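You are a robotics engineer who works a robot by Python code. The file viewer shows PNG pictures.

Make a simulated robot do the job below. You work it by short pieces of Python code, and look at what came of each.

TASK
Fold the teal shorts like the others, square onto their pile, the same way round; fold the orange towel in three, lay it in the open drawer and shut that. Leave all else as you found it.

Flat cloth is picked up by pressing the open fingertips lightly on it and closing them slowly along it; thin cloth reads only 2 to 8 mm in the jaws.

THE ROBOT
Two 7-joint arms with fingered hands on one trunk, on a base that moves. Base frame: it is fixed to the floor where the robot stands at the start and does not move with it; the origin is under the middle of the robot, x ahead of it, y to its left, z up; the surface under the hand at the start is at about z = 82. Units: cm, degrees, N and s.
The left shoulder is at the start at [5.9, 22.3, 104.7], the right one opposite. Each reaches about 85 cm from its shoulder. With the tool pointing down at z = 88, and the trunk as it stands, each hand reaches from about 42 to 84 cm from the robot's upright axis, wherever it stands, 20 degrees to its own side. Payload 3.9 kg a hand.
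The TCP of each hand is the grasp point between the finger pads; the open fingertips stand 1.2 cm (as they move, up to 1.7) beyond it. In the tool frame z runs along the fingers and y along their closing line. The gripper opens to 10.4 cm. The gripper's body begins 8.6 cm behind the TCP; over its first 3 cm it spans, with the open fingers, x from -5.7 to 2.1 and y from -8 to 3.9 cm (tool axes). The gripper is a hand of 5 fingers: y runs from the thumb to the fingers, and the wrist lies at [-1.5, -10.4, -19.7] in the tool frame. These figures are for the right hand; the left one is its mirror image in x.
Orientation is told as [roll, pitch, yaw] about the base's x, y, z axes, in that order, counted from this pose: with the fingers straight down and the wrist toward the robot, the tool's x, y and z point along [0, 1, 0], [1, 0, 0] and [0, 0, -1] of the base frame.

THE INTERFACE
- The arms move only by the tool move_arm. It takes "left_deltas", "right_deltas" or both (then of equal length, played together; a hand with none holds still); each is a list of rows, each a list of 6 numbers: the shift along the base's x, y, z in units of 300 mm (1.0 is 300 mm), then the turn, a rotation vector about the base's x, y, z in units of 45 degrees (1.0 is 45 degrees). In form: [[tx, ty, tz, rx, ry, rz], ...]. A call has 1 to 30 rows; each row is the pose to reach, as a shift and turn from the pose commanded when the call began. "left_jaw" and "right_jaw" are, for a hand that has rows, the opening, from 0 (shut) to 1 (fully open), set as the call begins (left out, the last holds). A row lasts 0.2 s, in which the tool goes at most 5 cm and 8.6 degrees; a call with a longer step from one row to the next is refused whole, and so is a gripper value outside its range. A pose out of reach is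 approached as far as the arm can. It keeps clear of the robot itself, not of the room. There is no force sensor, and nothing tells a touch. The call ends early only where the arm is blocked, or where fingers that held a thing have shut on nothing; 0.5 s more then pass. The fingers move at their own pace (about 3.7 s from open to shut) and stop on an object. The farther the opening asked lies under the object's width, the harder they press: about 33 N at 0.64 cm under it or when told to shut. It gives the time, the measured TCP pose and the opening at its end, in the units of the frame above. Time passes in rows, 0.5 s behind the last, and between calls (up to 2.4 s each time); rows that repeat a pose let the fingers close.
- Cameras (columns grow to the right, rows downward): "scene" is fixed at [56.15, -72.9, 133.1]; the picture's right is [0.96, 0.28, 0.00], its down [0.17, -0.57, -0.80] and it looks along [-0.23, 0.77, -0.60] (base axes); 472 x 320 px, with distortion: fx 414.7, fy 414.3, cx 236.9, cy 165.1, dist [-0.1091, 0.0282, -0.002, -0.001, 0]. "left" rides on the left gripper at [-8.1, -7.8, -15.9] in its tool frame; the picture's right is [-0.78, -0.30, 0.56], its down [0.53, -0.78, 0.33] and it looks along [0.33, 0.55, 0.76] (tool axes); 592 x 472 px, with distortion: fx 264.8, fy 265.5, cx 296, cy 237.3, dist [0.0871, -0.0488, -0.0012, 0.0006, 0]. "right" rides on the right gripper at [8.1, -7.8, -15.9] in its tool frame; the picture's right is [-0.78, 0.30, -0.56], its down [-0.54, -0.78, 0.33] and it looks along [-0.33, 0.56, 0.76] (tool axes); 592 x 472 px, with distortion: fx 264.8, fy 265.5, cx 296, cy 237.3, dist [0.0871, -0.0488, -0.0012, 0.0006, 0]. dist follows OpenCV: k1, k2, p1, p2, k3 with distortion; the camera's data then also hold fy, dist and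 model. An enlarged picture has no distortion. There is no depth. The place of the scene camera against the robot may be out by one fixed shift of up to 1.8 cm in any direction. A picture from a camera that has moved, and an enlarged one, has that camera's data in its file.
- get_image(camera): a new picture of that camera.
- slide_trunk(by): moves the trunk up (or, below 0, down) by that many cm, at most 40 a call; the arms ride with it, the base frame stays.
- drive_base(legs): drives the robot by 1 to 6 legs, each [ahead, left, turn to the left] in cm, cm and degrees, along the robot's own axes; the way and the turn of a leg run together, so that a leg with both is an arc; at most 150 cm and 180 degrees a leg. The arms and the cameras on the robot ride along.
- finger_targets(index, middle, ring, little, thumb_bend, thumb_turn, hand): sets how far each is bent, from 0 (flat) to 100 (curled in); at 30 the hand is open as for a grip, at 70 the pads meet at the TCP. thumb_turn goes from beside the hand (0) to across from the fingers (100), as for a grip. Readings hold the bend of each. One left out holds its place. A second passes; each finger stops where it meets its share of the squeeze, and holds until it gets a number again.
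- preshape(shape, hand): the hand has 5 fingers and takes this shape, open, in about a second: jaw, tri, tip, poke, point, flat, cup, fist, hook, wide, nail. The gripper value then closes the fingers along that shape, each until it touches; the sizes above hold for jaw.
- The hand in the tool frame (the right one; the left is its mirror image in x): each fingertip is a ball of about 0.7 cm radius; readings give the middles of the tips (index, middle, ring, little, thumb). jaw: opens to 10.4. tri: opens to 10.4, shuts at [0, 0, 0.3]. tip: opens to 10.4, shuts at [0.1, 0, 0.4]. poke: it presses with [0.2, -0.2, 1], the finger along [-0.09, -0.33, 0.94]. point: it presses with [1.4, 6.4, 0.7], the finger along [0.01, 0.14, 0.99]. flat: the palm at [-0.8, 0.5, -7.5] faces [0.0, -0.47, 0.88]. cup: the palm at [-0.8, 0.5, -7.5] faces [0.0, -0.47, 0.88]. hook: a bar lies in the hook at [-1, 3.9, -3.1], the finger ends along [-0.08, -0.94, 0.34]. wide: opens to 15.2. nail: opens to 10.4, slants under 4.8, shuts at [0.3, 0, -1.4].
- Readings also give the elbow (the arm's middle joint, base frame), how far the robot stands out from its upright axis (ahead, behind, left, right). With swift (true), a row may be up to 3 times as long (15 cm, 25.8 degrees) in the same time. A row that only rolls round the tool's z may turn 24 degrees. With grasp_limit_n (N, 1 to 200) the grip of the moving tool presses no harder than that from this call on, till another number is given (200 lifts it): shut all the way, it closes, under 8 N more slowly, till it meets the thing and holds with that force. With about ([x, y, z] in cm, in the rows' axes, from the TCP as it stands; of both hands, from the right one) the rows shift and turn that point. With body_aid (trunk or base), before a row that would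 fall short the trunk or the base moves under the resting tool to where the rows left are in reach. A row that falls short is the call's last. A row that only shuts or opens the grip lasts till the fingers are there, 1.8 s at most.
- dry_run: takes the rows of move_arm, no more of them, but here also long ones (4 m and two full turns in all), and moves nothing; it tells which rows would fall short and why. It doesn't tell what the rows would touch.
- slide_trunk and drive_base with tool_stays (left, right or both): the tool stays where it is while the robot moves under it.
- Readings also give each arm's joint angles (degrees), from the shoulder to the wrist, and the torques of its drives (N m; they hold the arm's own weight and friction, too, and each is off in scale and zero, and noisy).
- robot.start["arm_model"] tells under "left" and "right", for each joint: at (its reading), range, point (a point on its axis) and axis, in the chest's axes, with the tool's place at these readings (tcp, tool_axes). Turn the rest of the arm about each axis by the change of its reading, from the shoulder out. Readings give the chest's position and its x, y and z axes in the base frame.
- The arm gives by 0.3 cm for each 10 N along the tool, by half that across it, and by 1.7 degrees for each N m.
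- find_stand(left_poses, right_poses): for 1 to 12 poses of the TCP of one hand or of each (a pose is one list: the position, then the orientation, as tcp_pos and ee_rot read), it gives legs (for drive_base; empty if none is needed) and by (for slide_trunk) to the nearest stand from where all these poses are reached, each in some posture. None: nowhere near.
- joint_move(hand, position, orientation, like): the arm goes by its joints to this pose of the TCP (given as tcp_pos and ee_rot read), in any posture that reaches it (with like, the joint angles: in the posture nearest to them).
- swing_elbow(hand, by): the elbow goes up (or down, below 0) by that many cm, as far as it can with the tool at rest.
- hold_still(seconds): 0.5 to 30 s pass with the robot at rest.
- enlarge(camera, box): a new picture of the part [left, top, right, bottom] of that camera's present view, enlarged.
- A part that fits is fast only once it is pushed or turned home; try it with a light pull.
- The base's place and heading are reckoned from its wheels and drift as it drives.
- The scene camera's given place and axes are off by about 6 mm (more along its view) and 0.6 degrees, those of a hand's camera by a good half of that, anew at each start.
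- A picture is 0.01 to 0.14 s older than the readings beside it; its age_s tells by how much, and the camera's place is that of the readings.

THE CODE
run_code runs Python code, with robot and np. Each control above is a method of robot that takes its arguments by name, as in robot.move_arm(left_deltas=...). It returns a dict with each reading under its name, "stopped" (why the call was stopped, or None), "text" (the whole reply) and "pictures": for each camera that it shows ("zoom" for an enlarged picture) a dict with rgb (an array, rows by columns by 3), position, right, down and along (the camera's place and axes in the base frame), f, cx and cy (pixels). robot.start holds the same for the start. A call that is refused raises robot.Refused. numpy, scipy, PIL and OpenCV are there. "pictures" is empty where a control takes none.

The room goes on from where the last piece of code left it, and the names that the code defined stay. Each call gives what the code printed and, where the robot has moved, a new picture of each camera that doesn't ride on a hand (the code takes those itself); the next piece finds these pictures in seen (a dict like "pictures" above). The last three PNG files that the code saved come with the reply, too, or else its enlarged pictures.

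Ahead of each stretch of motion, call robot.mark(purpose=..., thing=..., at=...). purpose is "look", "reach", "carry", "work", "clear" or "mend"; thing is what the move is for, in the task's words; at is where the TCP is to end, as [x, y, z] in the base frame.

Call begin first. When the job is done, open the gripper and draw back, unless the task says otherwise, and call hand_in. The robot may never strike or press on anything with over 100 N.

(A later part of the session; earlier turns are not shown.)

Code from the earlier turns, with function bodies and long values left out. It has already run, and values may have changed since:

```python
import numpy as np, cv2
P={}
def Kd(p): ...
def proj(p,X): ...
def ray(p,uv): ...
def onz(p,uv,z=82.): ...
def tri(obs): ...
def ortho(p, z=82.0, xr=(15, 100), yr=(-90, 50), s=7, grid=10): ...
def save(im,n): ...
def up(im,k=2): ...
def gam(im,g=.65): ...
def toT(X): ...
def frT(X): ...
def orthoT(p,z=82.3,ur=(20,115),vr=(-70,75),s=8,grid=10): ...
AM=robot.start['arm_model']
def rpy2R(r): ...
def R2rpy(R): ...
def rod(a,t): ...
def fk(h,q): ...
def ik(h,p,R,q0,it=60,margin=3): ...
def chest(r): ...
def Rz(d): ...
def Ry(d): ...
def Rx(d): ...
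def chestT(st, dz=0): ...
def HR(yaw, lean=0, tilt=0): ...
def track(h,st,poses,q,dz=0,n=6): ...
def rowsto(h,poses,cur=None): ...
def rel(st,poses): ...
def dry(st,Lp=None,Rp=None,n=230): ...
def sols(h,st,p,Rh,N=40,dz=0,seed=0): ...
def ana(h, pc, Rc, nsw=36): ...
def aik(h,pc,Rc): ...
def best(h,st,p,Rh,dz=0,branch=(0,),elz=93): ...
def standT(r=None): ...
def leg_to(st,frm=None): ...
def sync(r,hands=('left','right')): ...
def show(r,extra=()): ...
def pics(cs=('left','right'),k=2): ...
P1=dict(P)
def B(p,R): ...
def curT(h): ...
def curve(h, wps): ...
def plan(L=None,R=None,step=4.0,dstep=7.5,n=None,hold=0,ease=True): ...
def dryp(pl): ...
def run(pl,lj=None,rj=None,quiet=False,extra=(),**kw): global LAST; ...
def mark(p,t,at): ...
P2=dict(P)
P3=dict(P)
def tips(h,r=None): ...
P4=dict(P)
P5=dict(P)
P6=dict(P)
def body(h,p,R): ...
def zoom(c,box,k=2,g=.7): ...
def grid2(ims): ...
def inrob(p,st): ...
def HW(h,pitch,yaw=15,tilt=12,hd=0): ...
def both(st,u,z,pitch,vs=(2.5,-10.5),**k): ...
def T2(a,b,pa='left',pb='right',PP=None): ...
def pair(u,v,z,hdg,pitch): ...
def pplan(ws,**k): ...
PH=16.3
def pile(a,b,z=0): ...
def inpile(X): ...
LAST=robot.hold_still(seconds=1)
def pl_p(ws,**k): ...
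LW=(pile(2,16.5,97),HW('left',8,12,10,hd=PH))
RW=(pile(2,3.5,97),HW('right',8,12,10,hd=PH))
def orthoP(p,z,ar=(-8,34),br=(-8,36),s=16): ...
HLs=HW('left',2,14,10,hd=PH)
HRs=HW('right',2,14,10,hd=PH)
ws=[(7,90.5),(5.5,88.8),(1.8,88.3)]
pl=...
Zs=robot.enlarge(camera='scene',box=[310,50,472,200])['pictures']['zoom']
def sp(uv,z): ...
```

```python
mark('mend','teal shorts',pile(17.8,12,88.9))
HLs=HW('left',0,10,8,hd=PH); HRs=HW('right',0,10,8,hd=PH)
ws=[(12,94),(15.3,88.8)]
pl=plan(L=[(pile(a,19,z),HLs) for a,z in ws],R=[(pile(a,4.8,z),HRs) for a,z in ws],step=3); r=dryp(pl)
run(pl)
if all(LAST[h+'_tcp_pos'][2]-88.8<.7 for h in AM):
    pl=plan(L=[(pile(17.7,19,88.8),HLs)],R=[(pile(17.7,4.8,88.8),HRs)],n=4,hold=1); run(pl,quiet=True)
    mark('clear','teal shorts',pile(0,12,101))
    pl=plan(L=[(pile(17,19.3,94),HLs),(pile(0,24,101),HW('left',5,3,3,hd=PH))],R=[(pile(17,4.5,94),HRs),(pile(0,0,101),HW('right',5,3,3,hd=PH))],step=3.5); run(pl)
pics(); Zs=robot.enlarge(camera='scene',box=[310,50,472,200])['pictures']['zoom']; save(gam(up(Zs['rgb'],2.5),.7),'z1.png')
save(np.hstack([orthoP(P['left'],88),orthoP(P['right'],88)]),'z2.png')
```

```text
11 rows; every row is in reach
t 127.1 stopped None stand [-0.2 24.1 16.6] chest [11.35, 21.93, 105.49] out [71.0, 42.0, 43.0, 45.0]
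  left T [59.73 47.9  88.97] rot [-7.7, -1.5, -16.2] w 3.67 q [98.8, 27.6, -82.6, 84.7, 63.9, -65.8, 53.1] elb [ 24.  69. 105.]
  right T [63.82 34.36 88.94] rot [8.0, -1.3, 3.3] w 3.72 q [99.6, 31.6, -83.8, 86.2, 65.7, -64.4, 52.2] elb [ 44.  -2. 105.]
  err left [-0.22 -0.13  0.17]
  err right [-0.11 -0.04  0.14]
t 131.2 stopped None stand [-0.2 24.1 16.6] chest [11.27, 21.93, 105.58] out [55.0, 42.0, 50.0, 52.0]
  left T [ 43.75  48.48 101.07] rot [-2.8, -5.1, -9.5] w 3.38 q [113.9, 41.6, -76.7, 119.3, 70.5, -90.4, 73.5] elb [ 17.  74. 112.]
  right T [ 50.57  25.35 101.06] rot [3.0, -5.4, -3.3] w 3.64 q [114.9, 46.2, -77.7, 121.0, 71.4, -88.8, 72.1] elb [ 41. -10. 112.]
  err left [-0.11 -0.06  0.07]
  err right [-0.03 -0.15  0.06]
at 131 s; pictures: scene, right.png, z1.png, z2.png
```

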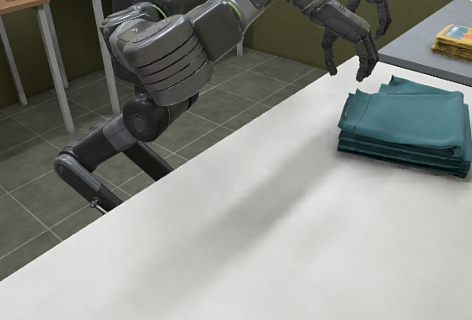

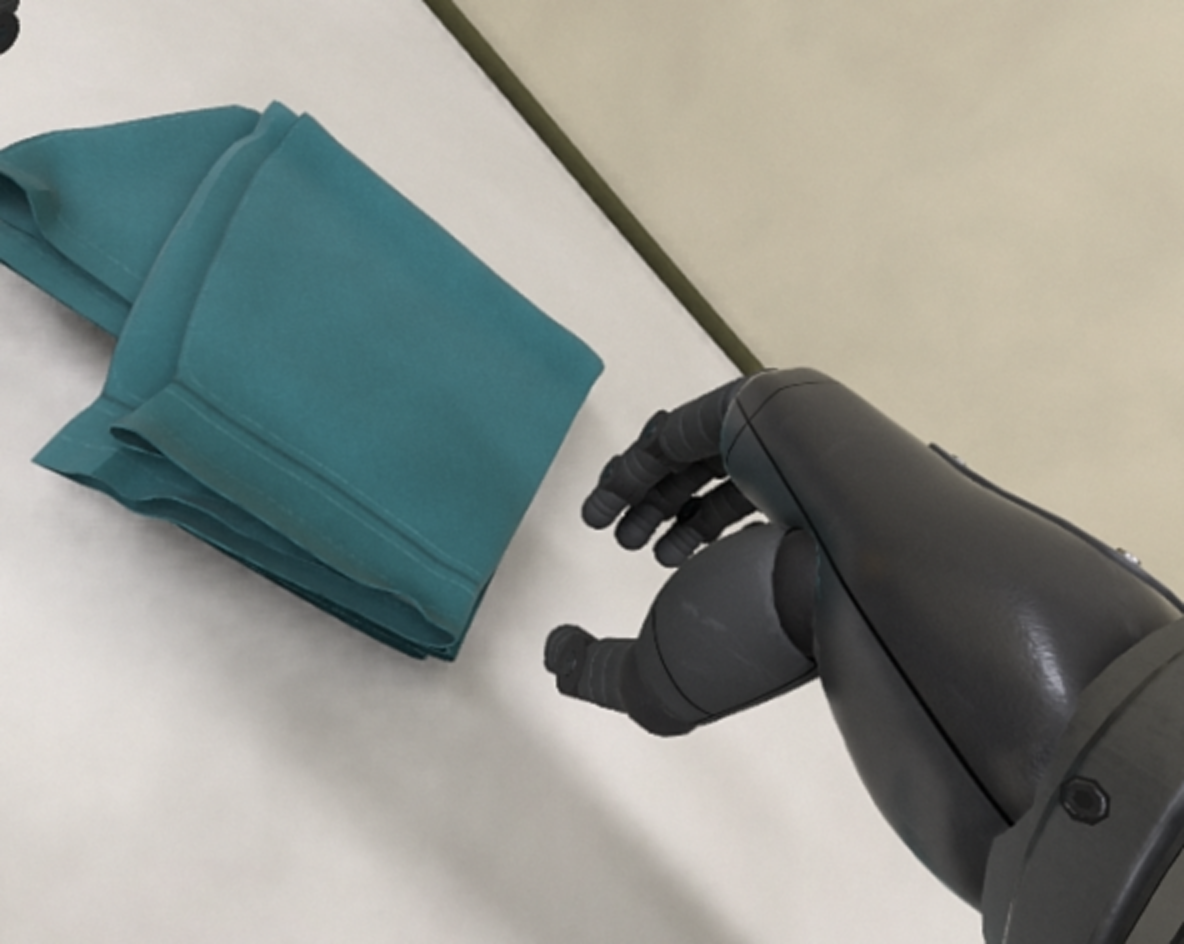

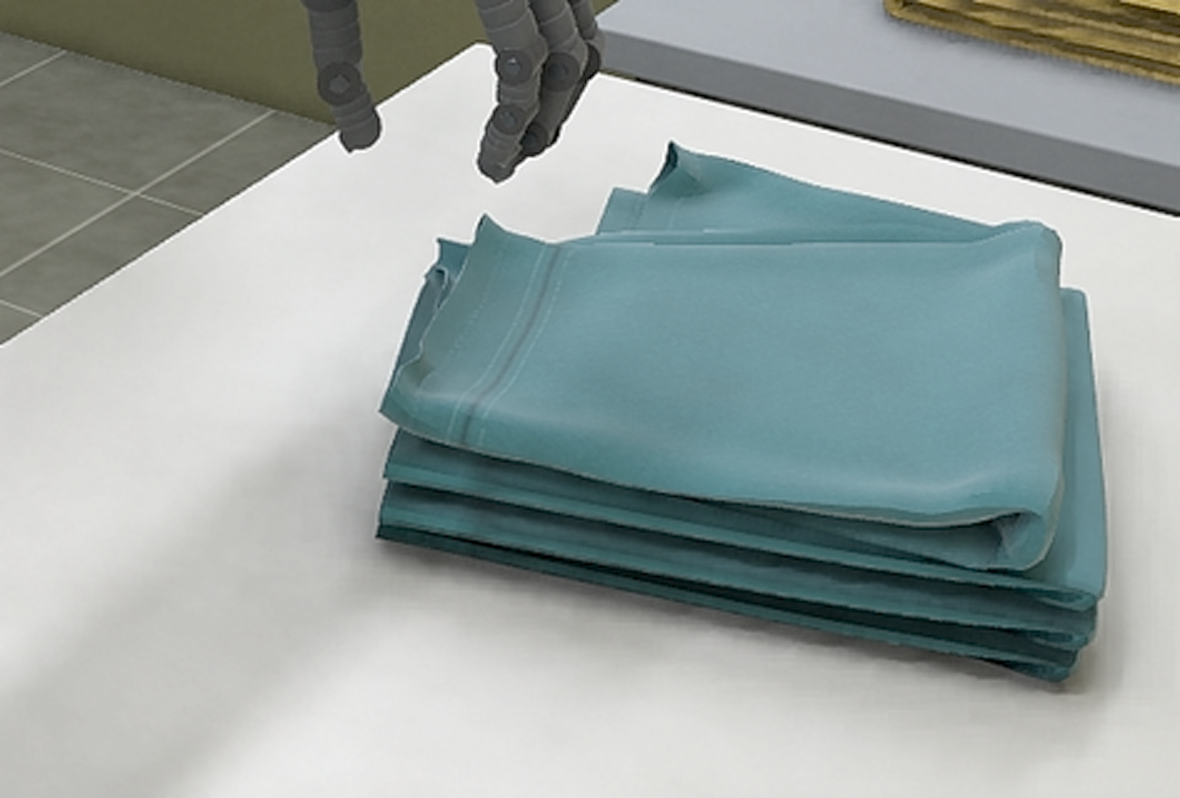

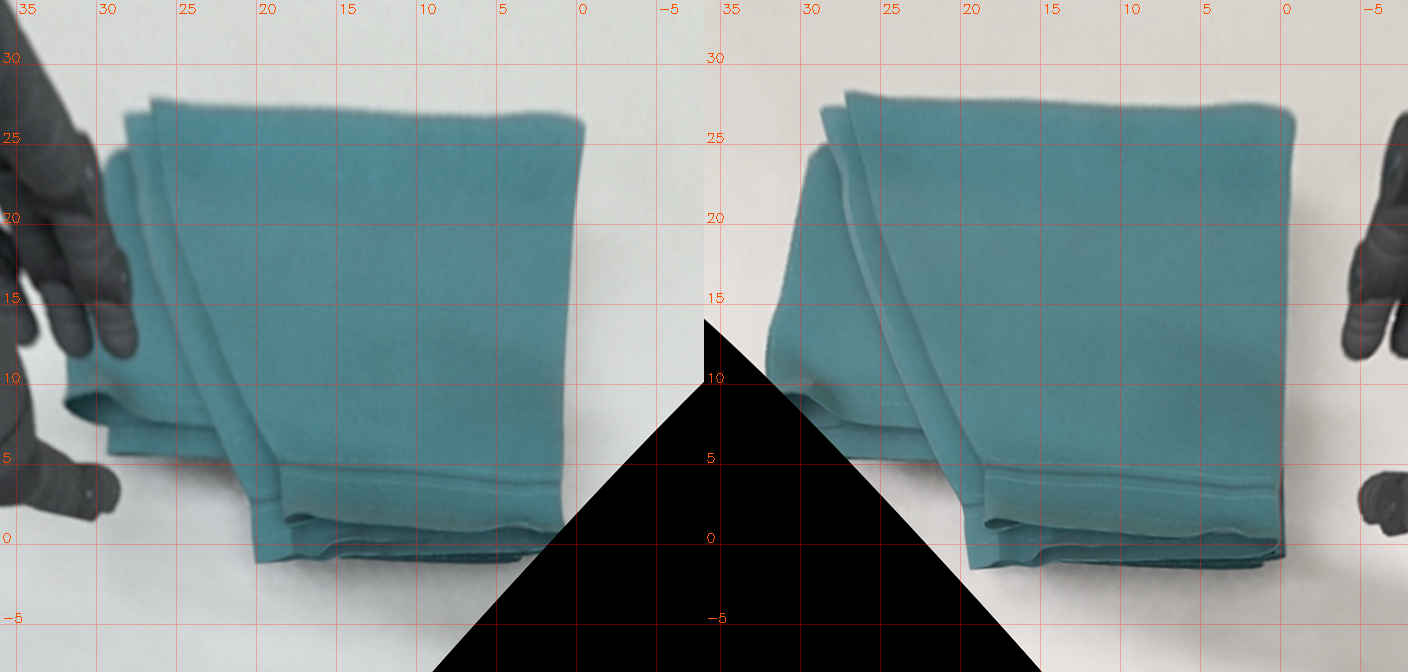

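```python
def T3(pa,a,pb,b):
    X,e=tri([(pa,np.array(a)/2-.25),(pb,np.array(b)/2-.25)]); return toT(X).round(1).tolist(),e
for k,(a,b) in {'front bottom-left in':((786,808),(734,857)),'front bottom-left out':((787,826),(734,880)),'front top-left out':((901,849),(852,912)),'top far-left':((771,112),(732,94)),'top far-right':((943,250),(922,244)),'table far-right':((731,121),(691,103)),'leg foot':((473,633),(431,648)),'towNL':((484,474),(349,492)),'towNR':((747,526),(685,545)),'towFR':((694,146),(646,128))}.items():
    print(k,T3(P1['right'],a,P2['right'],b))
save(np.hstack([gam(up(P1['right']['rgb'][320:472,360:520],5)),gam(up(P2['right']['rgb'][320:472,350:510],5))]),'z1.png')
```

```text
front bottom-left in ([2.2, -103.0, 71.6], [0.01, 0.01])
front bottom-left out ([0.7, -101.6, 72.5], [0.07, 0.07])
front top-left out ([0.2, -103.9, 83.6], [0.01, 0.01])
top far-left ([98.2, -103.4, 88.1], [0.03, 0.03])
top far-right ([92.8, -150.5, 90.1], [0.02, 0.02])
table far-right ([99.9, -100.1, 83.2], [0.05, 0.05])
leg foot ([28.2, -92.7, 0.6], [0.01, 0.01])
towNL ([30.5, -60.0, 83.1], [0.05, 0.05])
towNR ([30.2, -89.5, 83.5], [0.02, 0.02])
towFR ([88.0, -90.6, 82.9], [0.03, 0.03])
at 131 s; pictures: z1.png
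```

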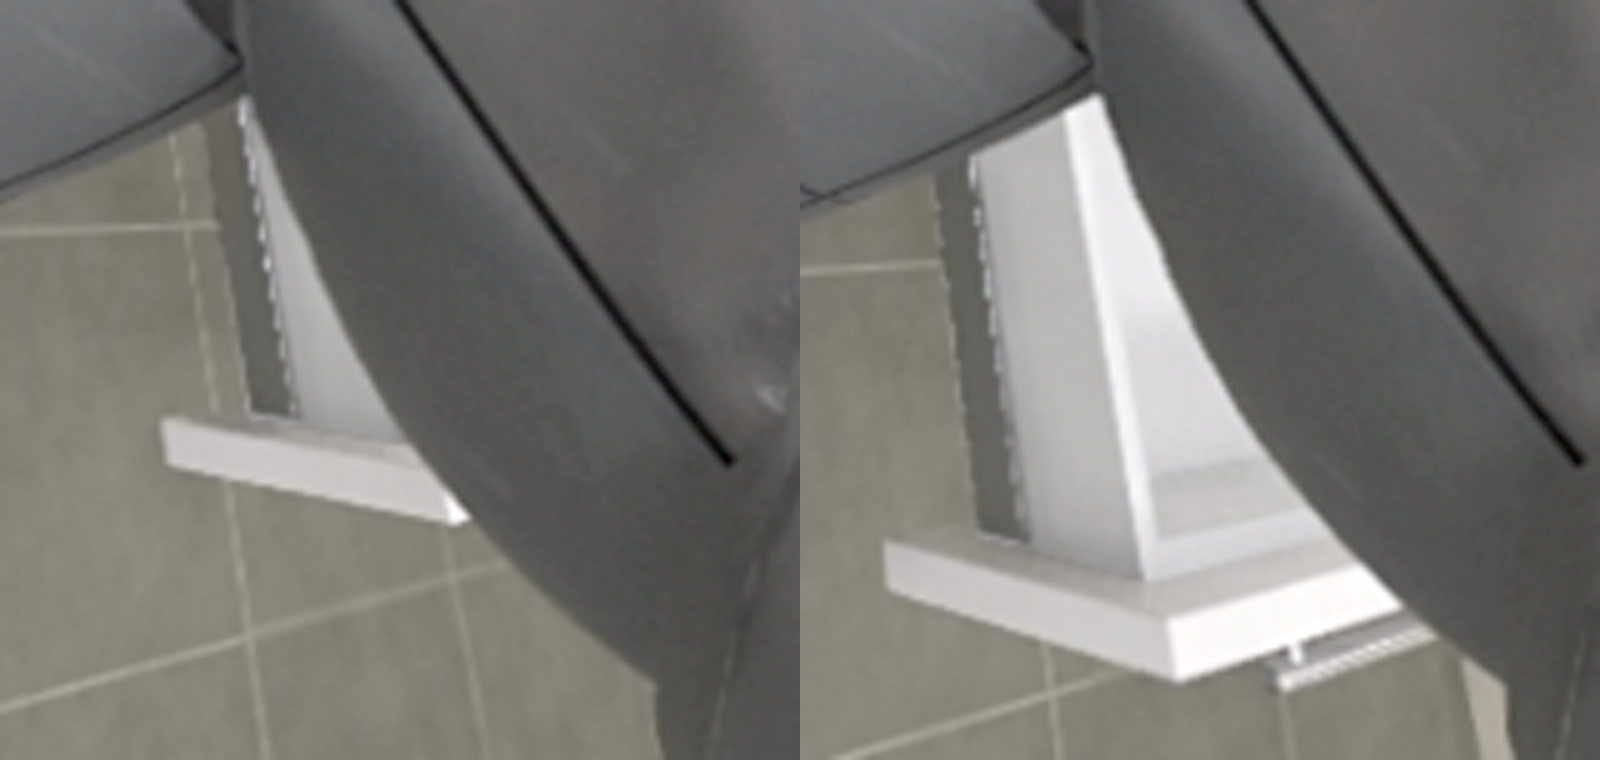

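```python
sA=(3.3,-14.1,-23.3); sB=(3.3,8,-23.4)
print(tri([(inrob(P4['right'],sA),(178/2,310/2)),(inrob(P5['right'],sB),(193/2,250/2)),(inrob(P6['right'],sB),(145/2,225/2))]))
ims=[]
for p,st in [(P1['right'],(-.3,-4.7,-23.3)),(P1['left'],(-.3,-4.7,-23.3)),(P5['right'],sB),(P3['right'],sA)]:
    ims.append(gam(ortho(inrob(p,st),20,(-20,60),(-50,50),6,10)))
save(grid2(ims),'z1.png')
```

```text
(array([ 8.55845139, 19.28736917, 28.66655971]), [0.12, 0.05, 0.12])
at 131 s; pictures: z1.png
```

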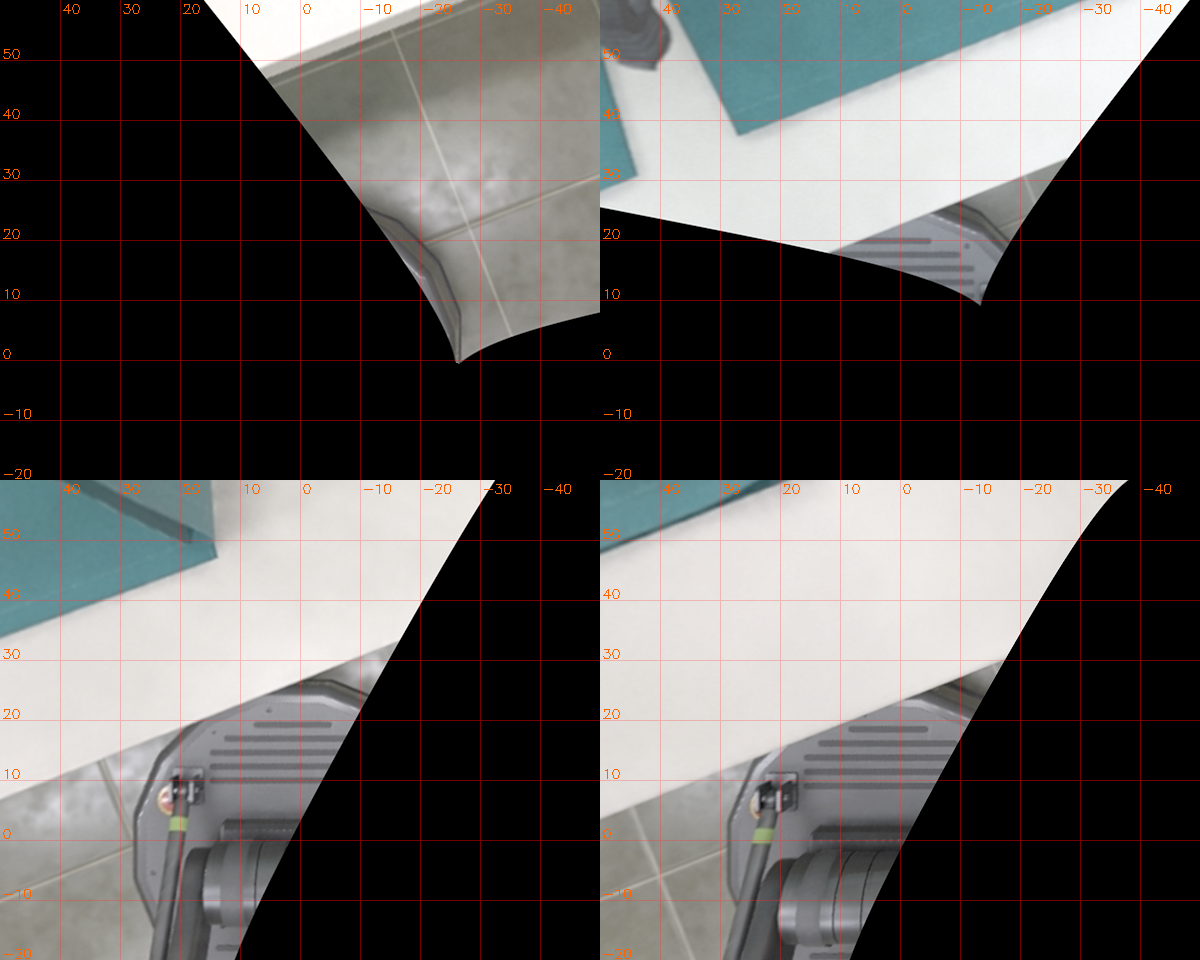

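```python
print(toT(onz(seen['scene'],[(71,131),(24,103),(75,85),(118,118),(240,55),(0,150),(0,280)],0)).round())
print(toT(onz(P2['right'],np.array([(0,943),(590,943),(985,943),(1008,447)])/2,0)).round())
mark('reach','orange towel',(33.5,-75.5,83.3))
LAST=robot.drive_base(legs=[leg_to((-17,-74,0))]); sync(LAST); show(LAST)
pics()
save(np.hstack([gam(orthoT(P[c],82.4,(-10,105),(-150,-45),8,10),.9) for c in('left','right')]),'z2.png')
```

```text
[[-135.   56.    0.]
 [-194.   56.    0.]
 [-190.   95.    0.]
 [-124.   85.    0.]
 [-130.  217.    0.]
 [-150.   17.    0.]
 [ -58.  -27.    0.]]
[[ -13.  -34.    0.]
 [ -29. -131.    0.]
 [ -63. -289.    0.]
 [ 162. -475.    0.]]
t 136.8 stopped None stand [-16.3 -74.7   0.1] chest [-41.71, -63.38, 105.59] out [55.0, 42.0, 50.0, 52.0]
  left T [ 32.93 -63.87 101.09] rot [-2.8, -5.2, -26.3] w 3.38 q [113.9, 41.6, -76.7, 119.4, 70.4, -90.5, 73.6] elb [ 15. -32. 112.]
  right T [ 32.76 -87.88 101.04] rot [2.9, -5.3, -20.1] w 3.64 q [114.9, 46.1, -77.7, 120.9, 71.4, -88.9, 72.1] elb [  13. -119.  112.]
at 137 s; pictures: scene, left.png, right.png, z2.png
```

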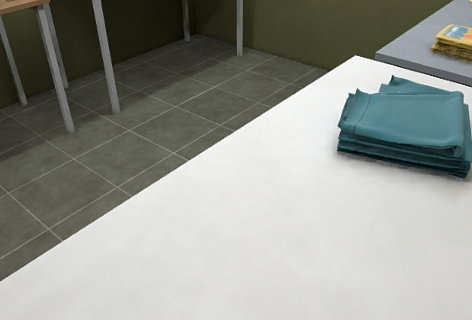

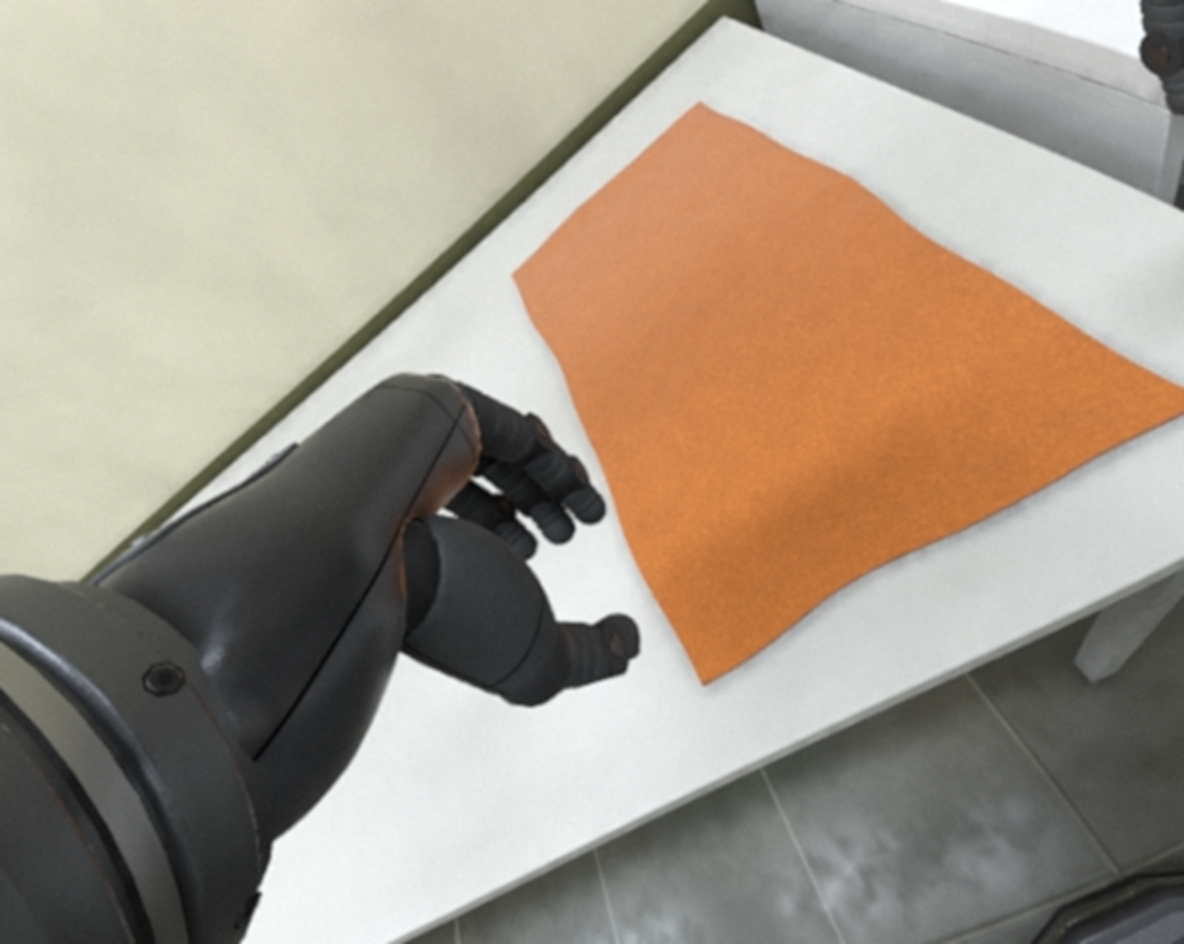

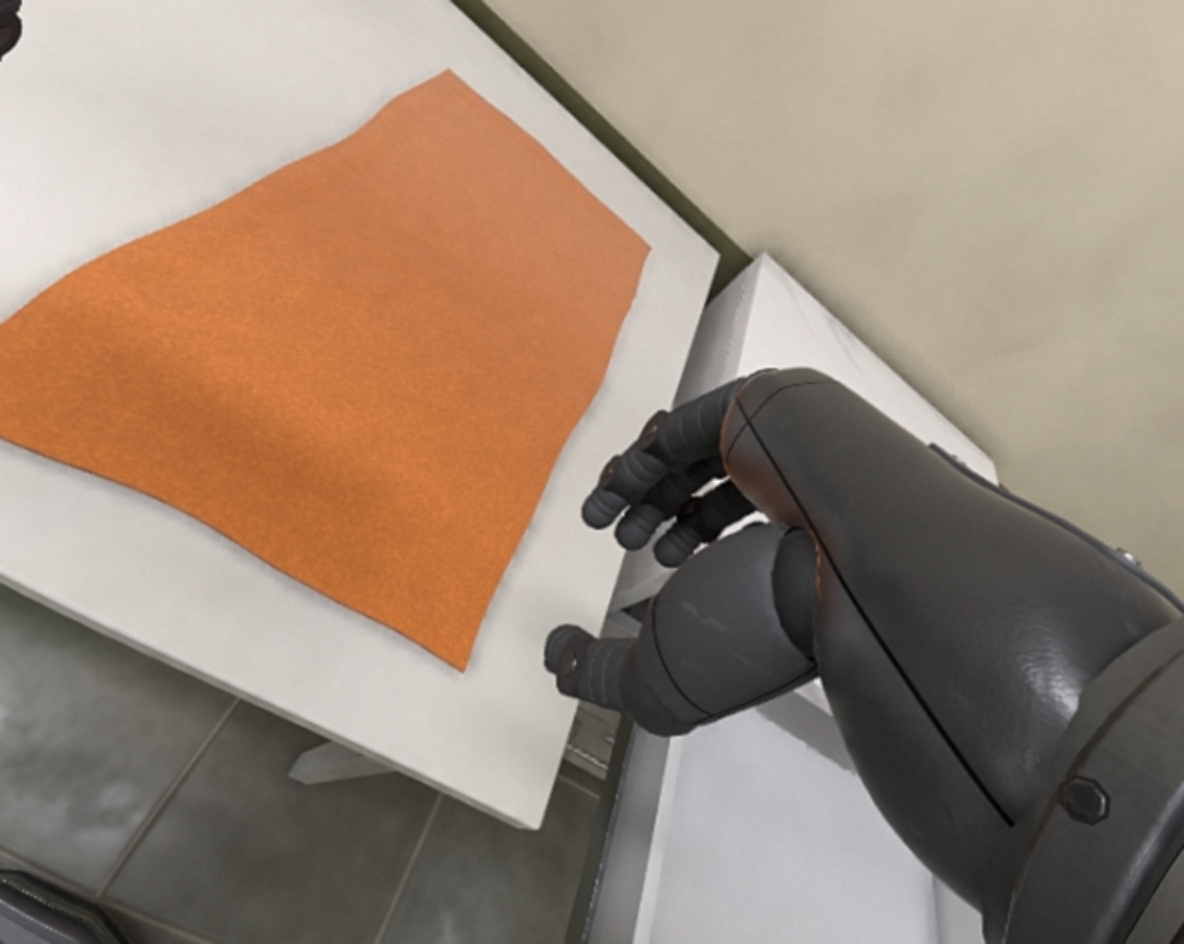

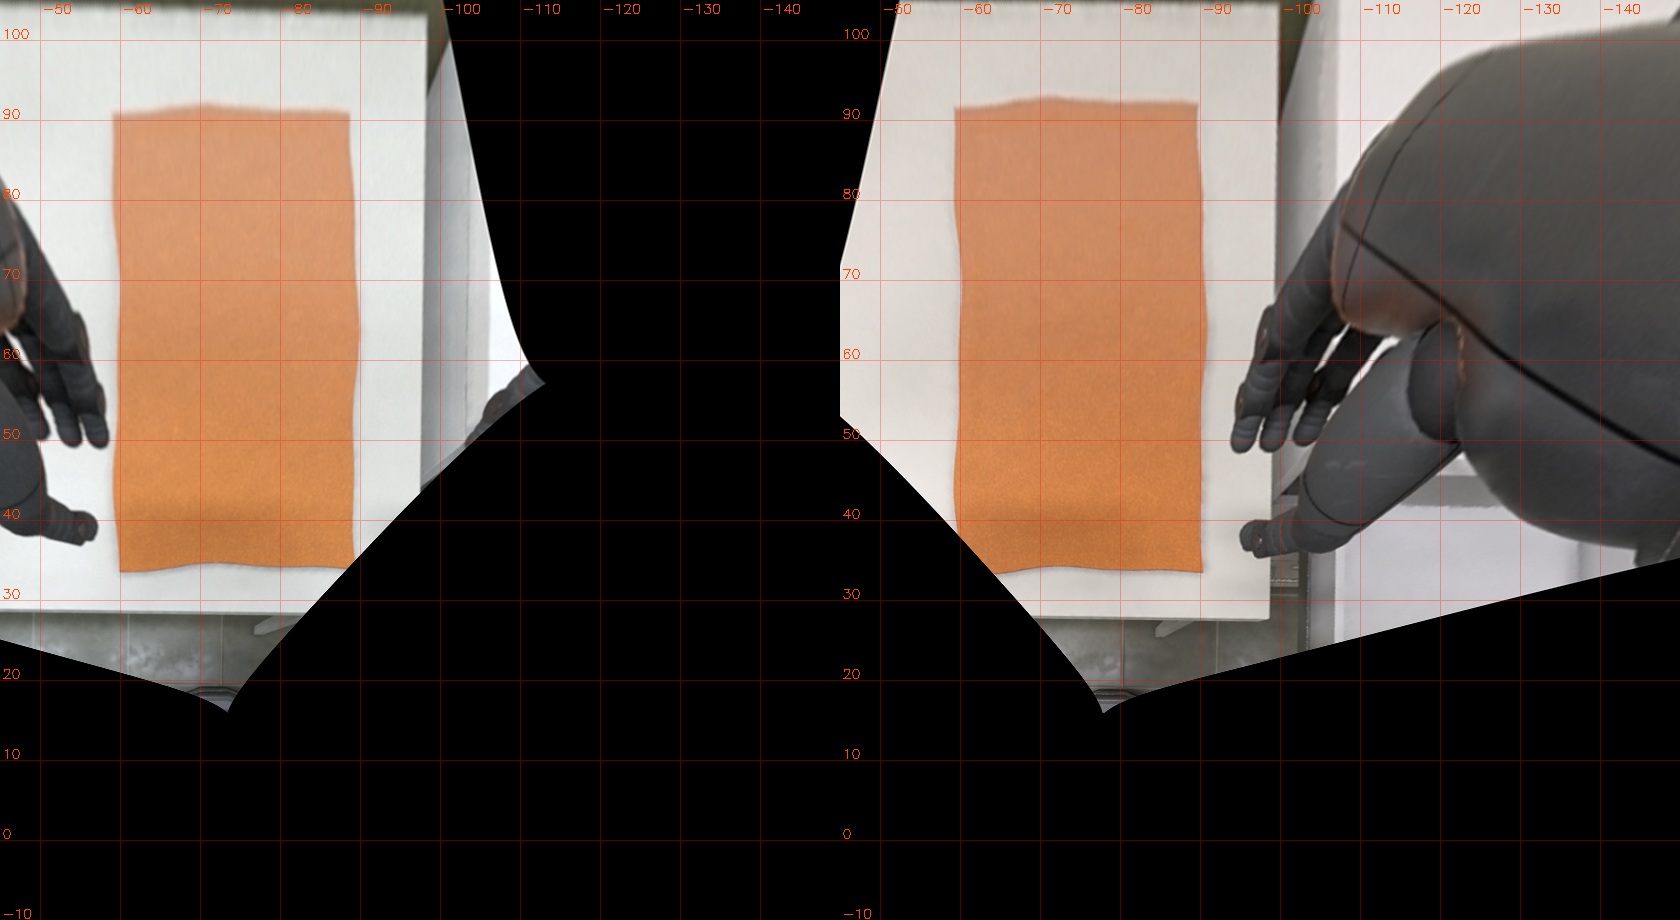

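```python
P15=dict(P)
print('leg',T2((1090,683),(300,782)),toT(onz(P['left'],[(1090/2,683/2),(1074/2,664/2)],0)).round(1).tolist(),toT(onz(P['right'],[(300/2,782/2),(289/2,775/2)],0)).round(1).tolist())
hd=0
HL=HW('left',5,0,5); HRr=HW('right',5,0,5)
pl=plan(L=[((35.4,-63.3,88),HL),((35.6,-63.3,83.15),HL)],R=[((35.4,-86.6,88),HRr),((35.6,-86.6,83.15),HRr)],step=2.5); r=dryp(pl)
run(pl,lj=.34,rj=.34,extra=('bend',))
for h in AM: print(h,tips(h).round(2).tolist())
pics()
```

```text
leg ([36.6, -103.1, -69.5], [0.74, 0.74]) [[32.0, -91.0, 0.0], [35.1, -91.1, 0.0]] [[31.1, -95.0, 0.0], [31.4, -92.8, 0.0]]
10 rows; every row is in reach
t 139.2 stopped None stand [-16.3 -74.7   0.1] chest [-41.84, -63.3, 105.62] out [58.0, 42.0, 50.0, 50.0]
  left T [ 35.51 -63.28  83.52] rot [-4.9, -5.1, -22.8] w 3.43 q [93.6, 43.9, -88.7, 121.0, 43.9, -77.3, 83.4] elb [ 15. -31. 102.]
      bend [56.0, 56.0, 56.0, 56.0, 57.0, 100.0]
  right T [ 35.58 -86.55  83.38] rot [5.0, -5.0, -22.5] w 3.51 q [95.0, 45.0, -90.5, 120.9, 44.5, -75.4, 83.2] elb [  14. -119.  103.]
      bend [57.0, 57.0, 57.0, 56.0, 57.0, 100.0]
  err left [-0.09  0.02  0.37]
  err right [-0.02  0.05  0.23]
left [[38.04, -63.95, 83.42], [38.06, -62.24, 83.2], [38.04, -60.49, 83.4], [38.24, -58.9, 84.62], [33.05, -63.2, 83.01]]
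right [[38.03, -85.89, 83.32], [38.06, -87.61, 83.16], [38.13, -89.4, 83.37], [38.25, -91.0, 84.37], [33.11, -86.5, 82.87]]
at 139 s; pictures: scene, left.png, right.png
```

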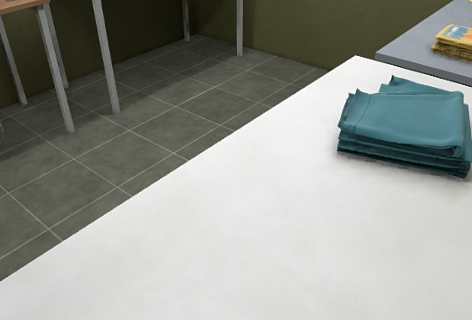

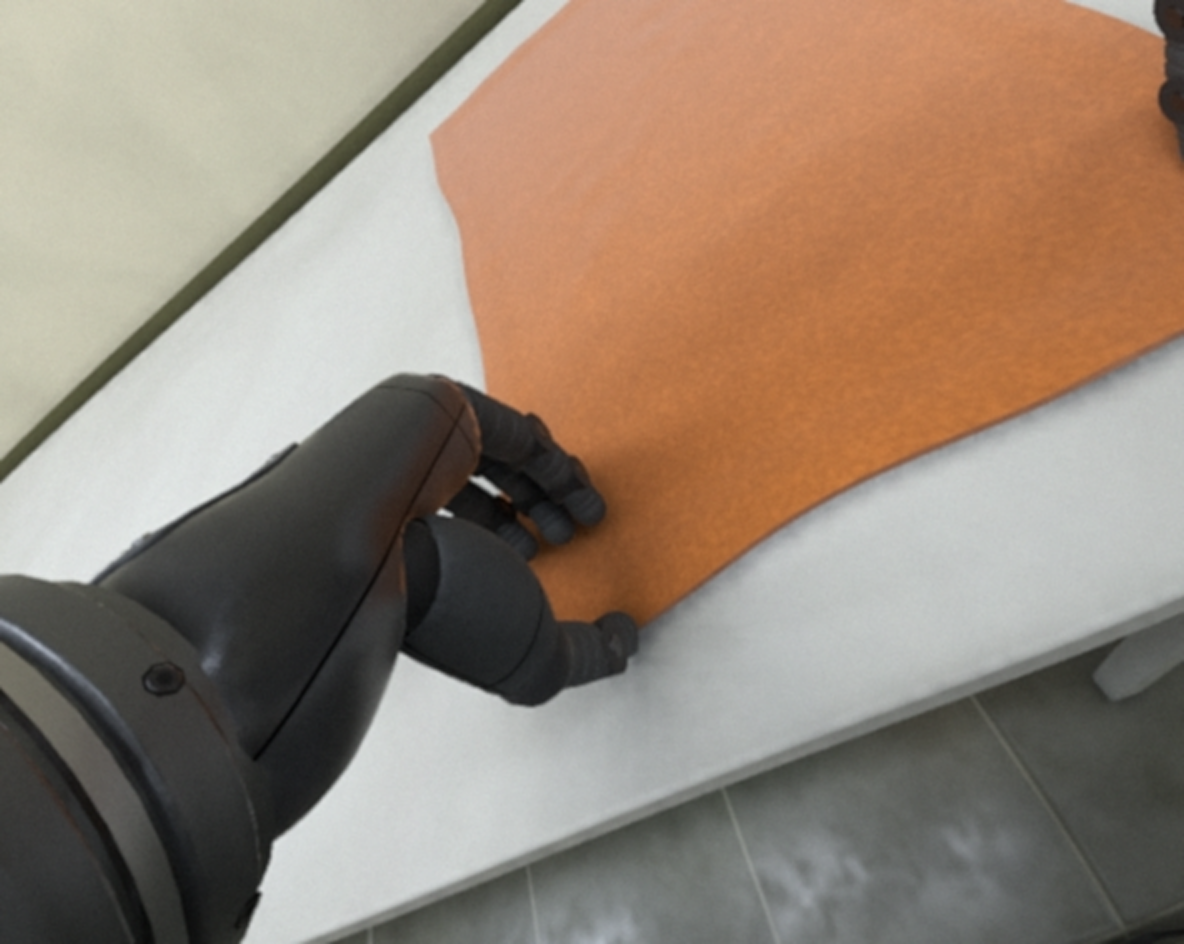

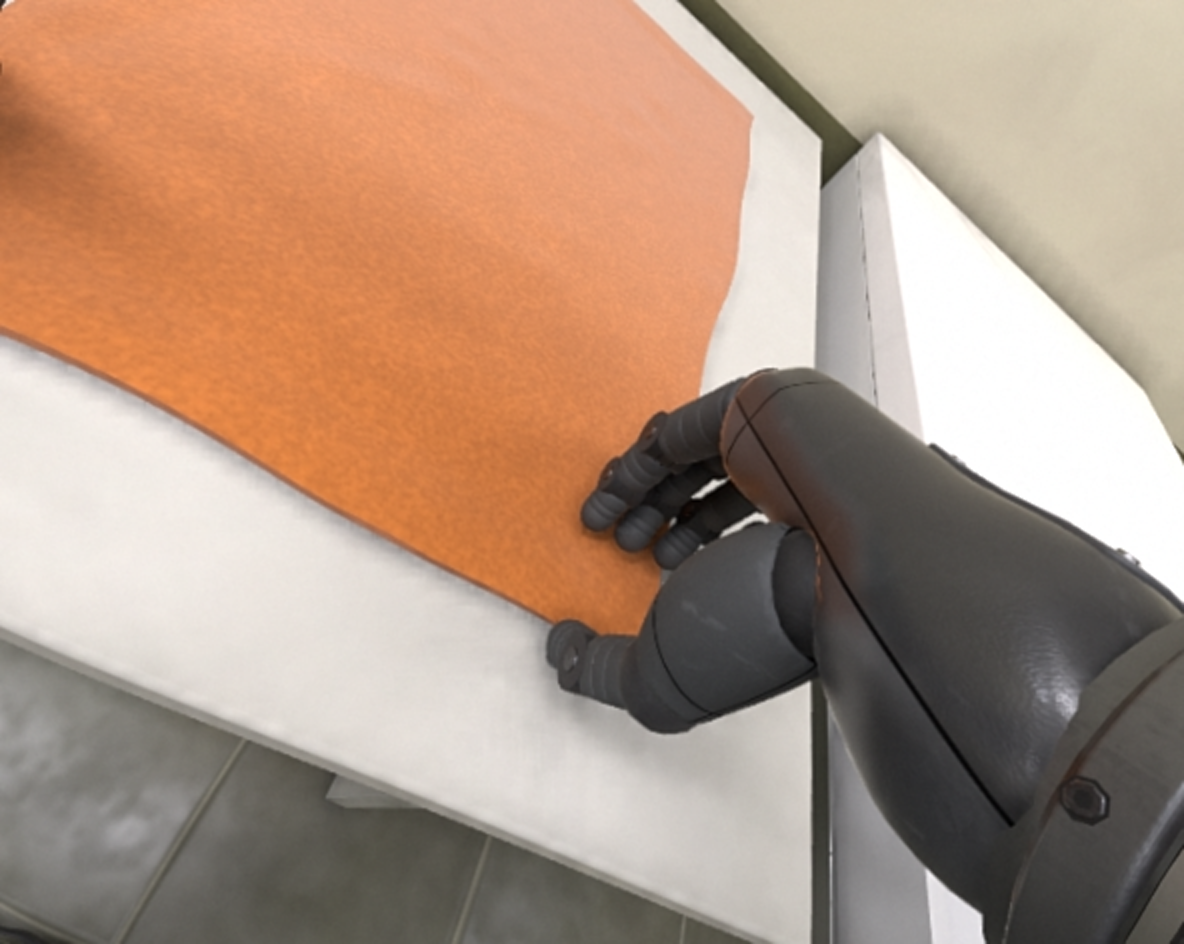

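```python
mark('work','orange towel',(35.6,-75,83.2))
pl=plan(L=[((35.6,-63.3,83.25),HL)],R=[((35.6,-86.6,83.15),HRr)],n=1,hold=6)
run(pl,lj=0,rj=0,extra=('bend','fingertips'))
pics()
```

```text
t 141.1 stopped None stand [-16.3 -74.7   0.1] chest [-41.75, -63.34, 105.59] out [56.0, 42.0, 50.0, 50.0]
  left T [ 35.71 -63.31  83.55] rot [-5.0, -5.4, -22.8] w 0.0 q [93.6, 43.8, -88.6, 120.9, 43.6, -77.2, 83.4] elb [ 15. -31. 102.]
      bend [70.0, 71.0, 72.0, 72.0, 69.0, 100.0]
      fingertips [[-0.76, 0.56, 0.36], [1.11, 0.52, 0.33], [2.8, 0.03, -0.08], [4.3, 0.2, -1.33], [-0.2, -0.85, 0.32]]
  right T [ 35.64 -86.56  83.42] rot [4.9, -5.1, -22.5] w 0.0 q [95.1, 45.0, -90.5, 121.1, 44.4, -75.5, 83.2] elb [  14. -119.  103.]
      bend [69.0, 70.0, 72.0, 72.0, 70.0, 100.0]
      fingertips [[0.7, 0.36, 0.47], [-1.13, 0.5, 0.35], [-2.8, 0.08, 0.03], [-4.35, 0.16, -1.19], [-0.02, -1.22, 0.42]]
  err left [ 0.11 -0.01  0.3 ]
  err right [0.04 0.04 0.27]
at 142 s; pictures: scene, left.png, right.png
```

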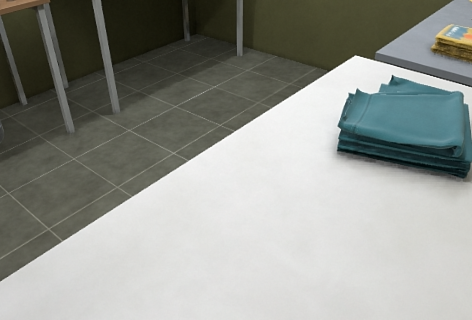

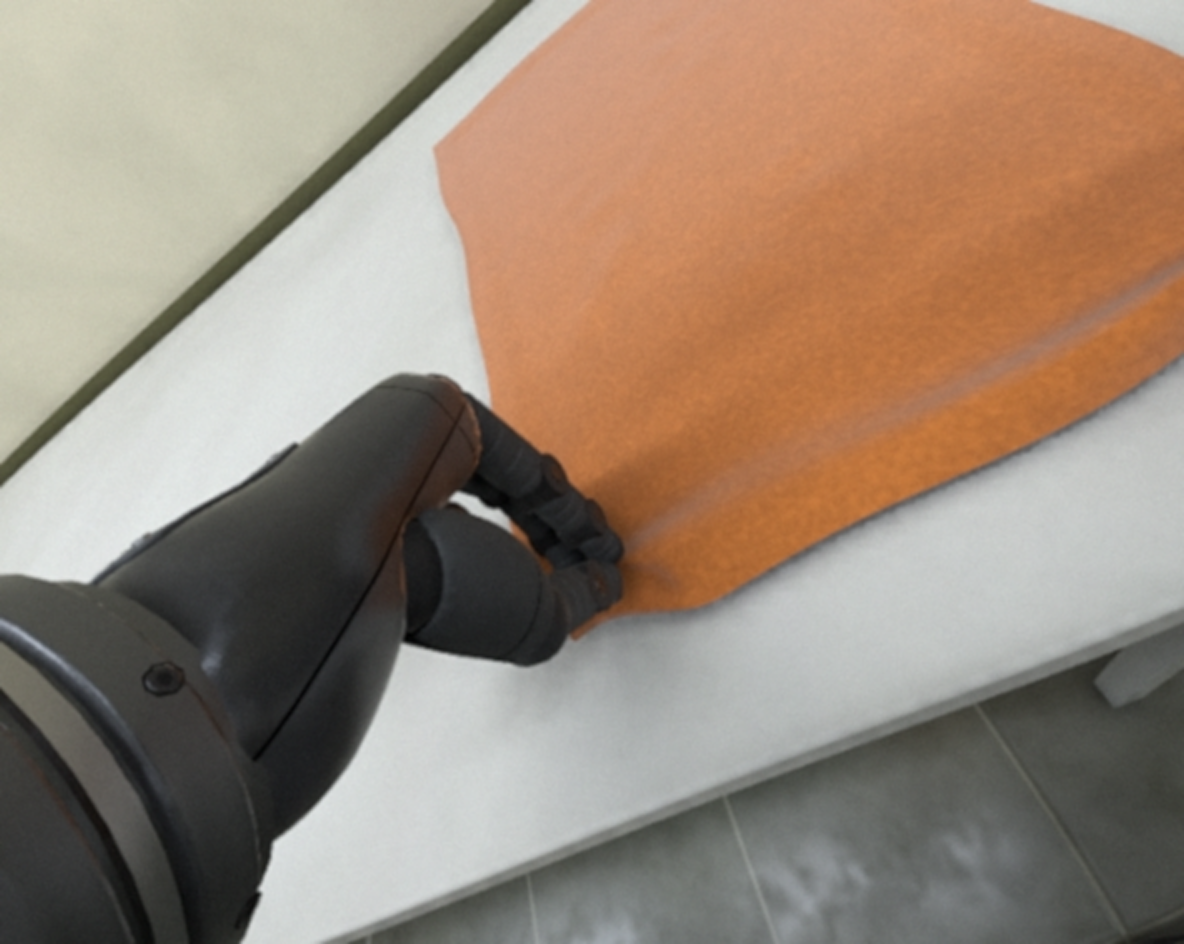

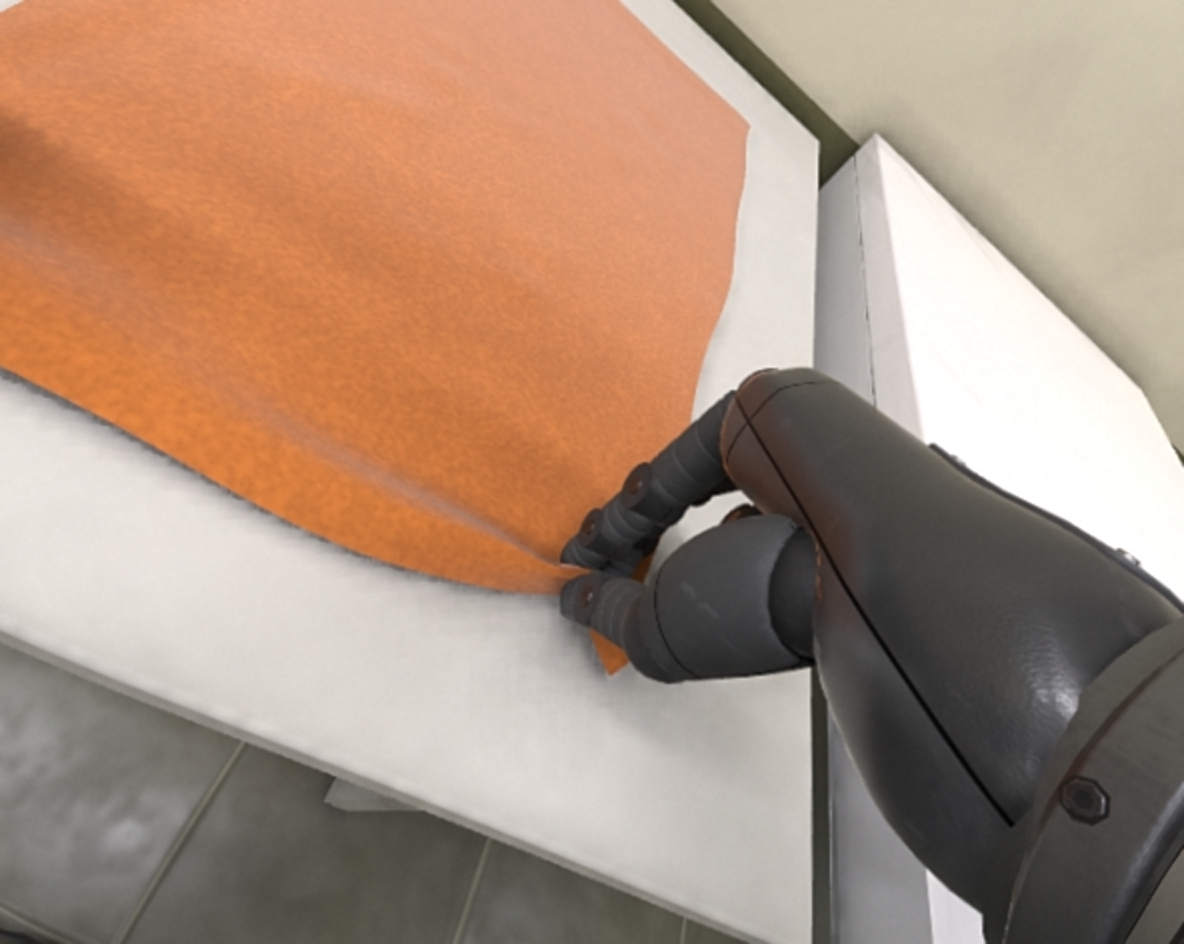

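```python
mark('work','orange towel',(25.5,-75,87))
HL0=HW('left',-2,0,5); HR0=HW('right',-2,0,5)
pl=plan(L=[((35,-63.3,85.5),HL),((31.5,-63.3,86.5),HL0)],R=[((35,-86.6,85.5),HRr),((31.5,-86.6,86.5),HR0)],step=1.5); r=dryp(pl)
run(pl,extra=('bend','fingertips'))
pics()
```

```text
7 rows; every row is in reach
t 144.5 stopped None stand [-16.3 -74.7   0.1] chest [-41.68, -63.37, 105.6] out [52.0, 42.0, 50.0, 51.0]
  left T [ 31.54 -63.22  86.42] rot [-4.8, 1.9, -22.8] w 0.0 q [98.2, 44.7, -85.4, 124.9, 57.1, -83.5, 82.8] elb [ 14. -31. 104.]
      bend [68.0, 70.0, 72.0, 72.0, 71.0, 100.0]
      fingertips [[-0.69, 0.67, 0.55], [0.66, 0.46, 0.47], [2.8, 0.03, -0.08], [4.3, 0.2, -1.33], [-0.34, -0.56, 0.21]]
  right T [ 31.52 -86.56  86.53] rot [5.0, 1.8, -22.6] w 0.0 q [98.9, 46.0, -86.1, 125.3, 57.5, -82.3, 82.3] elb [  14. -119.  105.]
      bend [68.0, 71.0, 72.0, 72.0, 71.0, 100.0]
      fingertips [[0.7, 0.36, 0.47], [-0.63, 0.36, 0.32], [-2.8, 0.08, 0.03], [-4.35, 0.16, -1.19], [0.12, -0.78, 0.33]]
  err left [ 0.04  0.08 -0.08]
  err right [0.02 0.04 0.03]
at 145 s; pictures: scene, left.png, right.png
```

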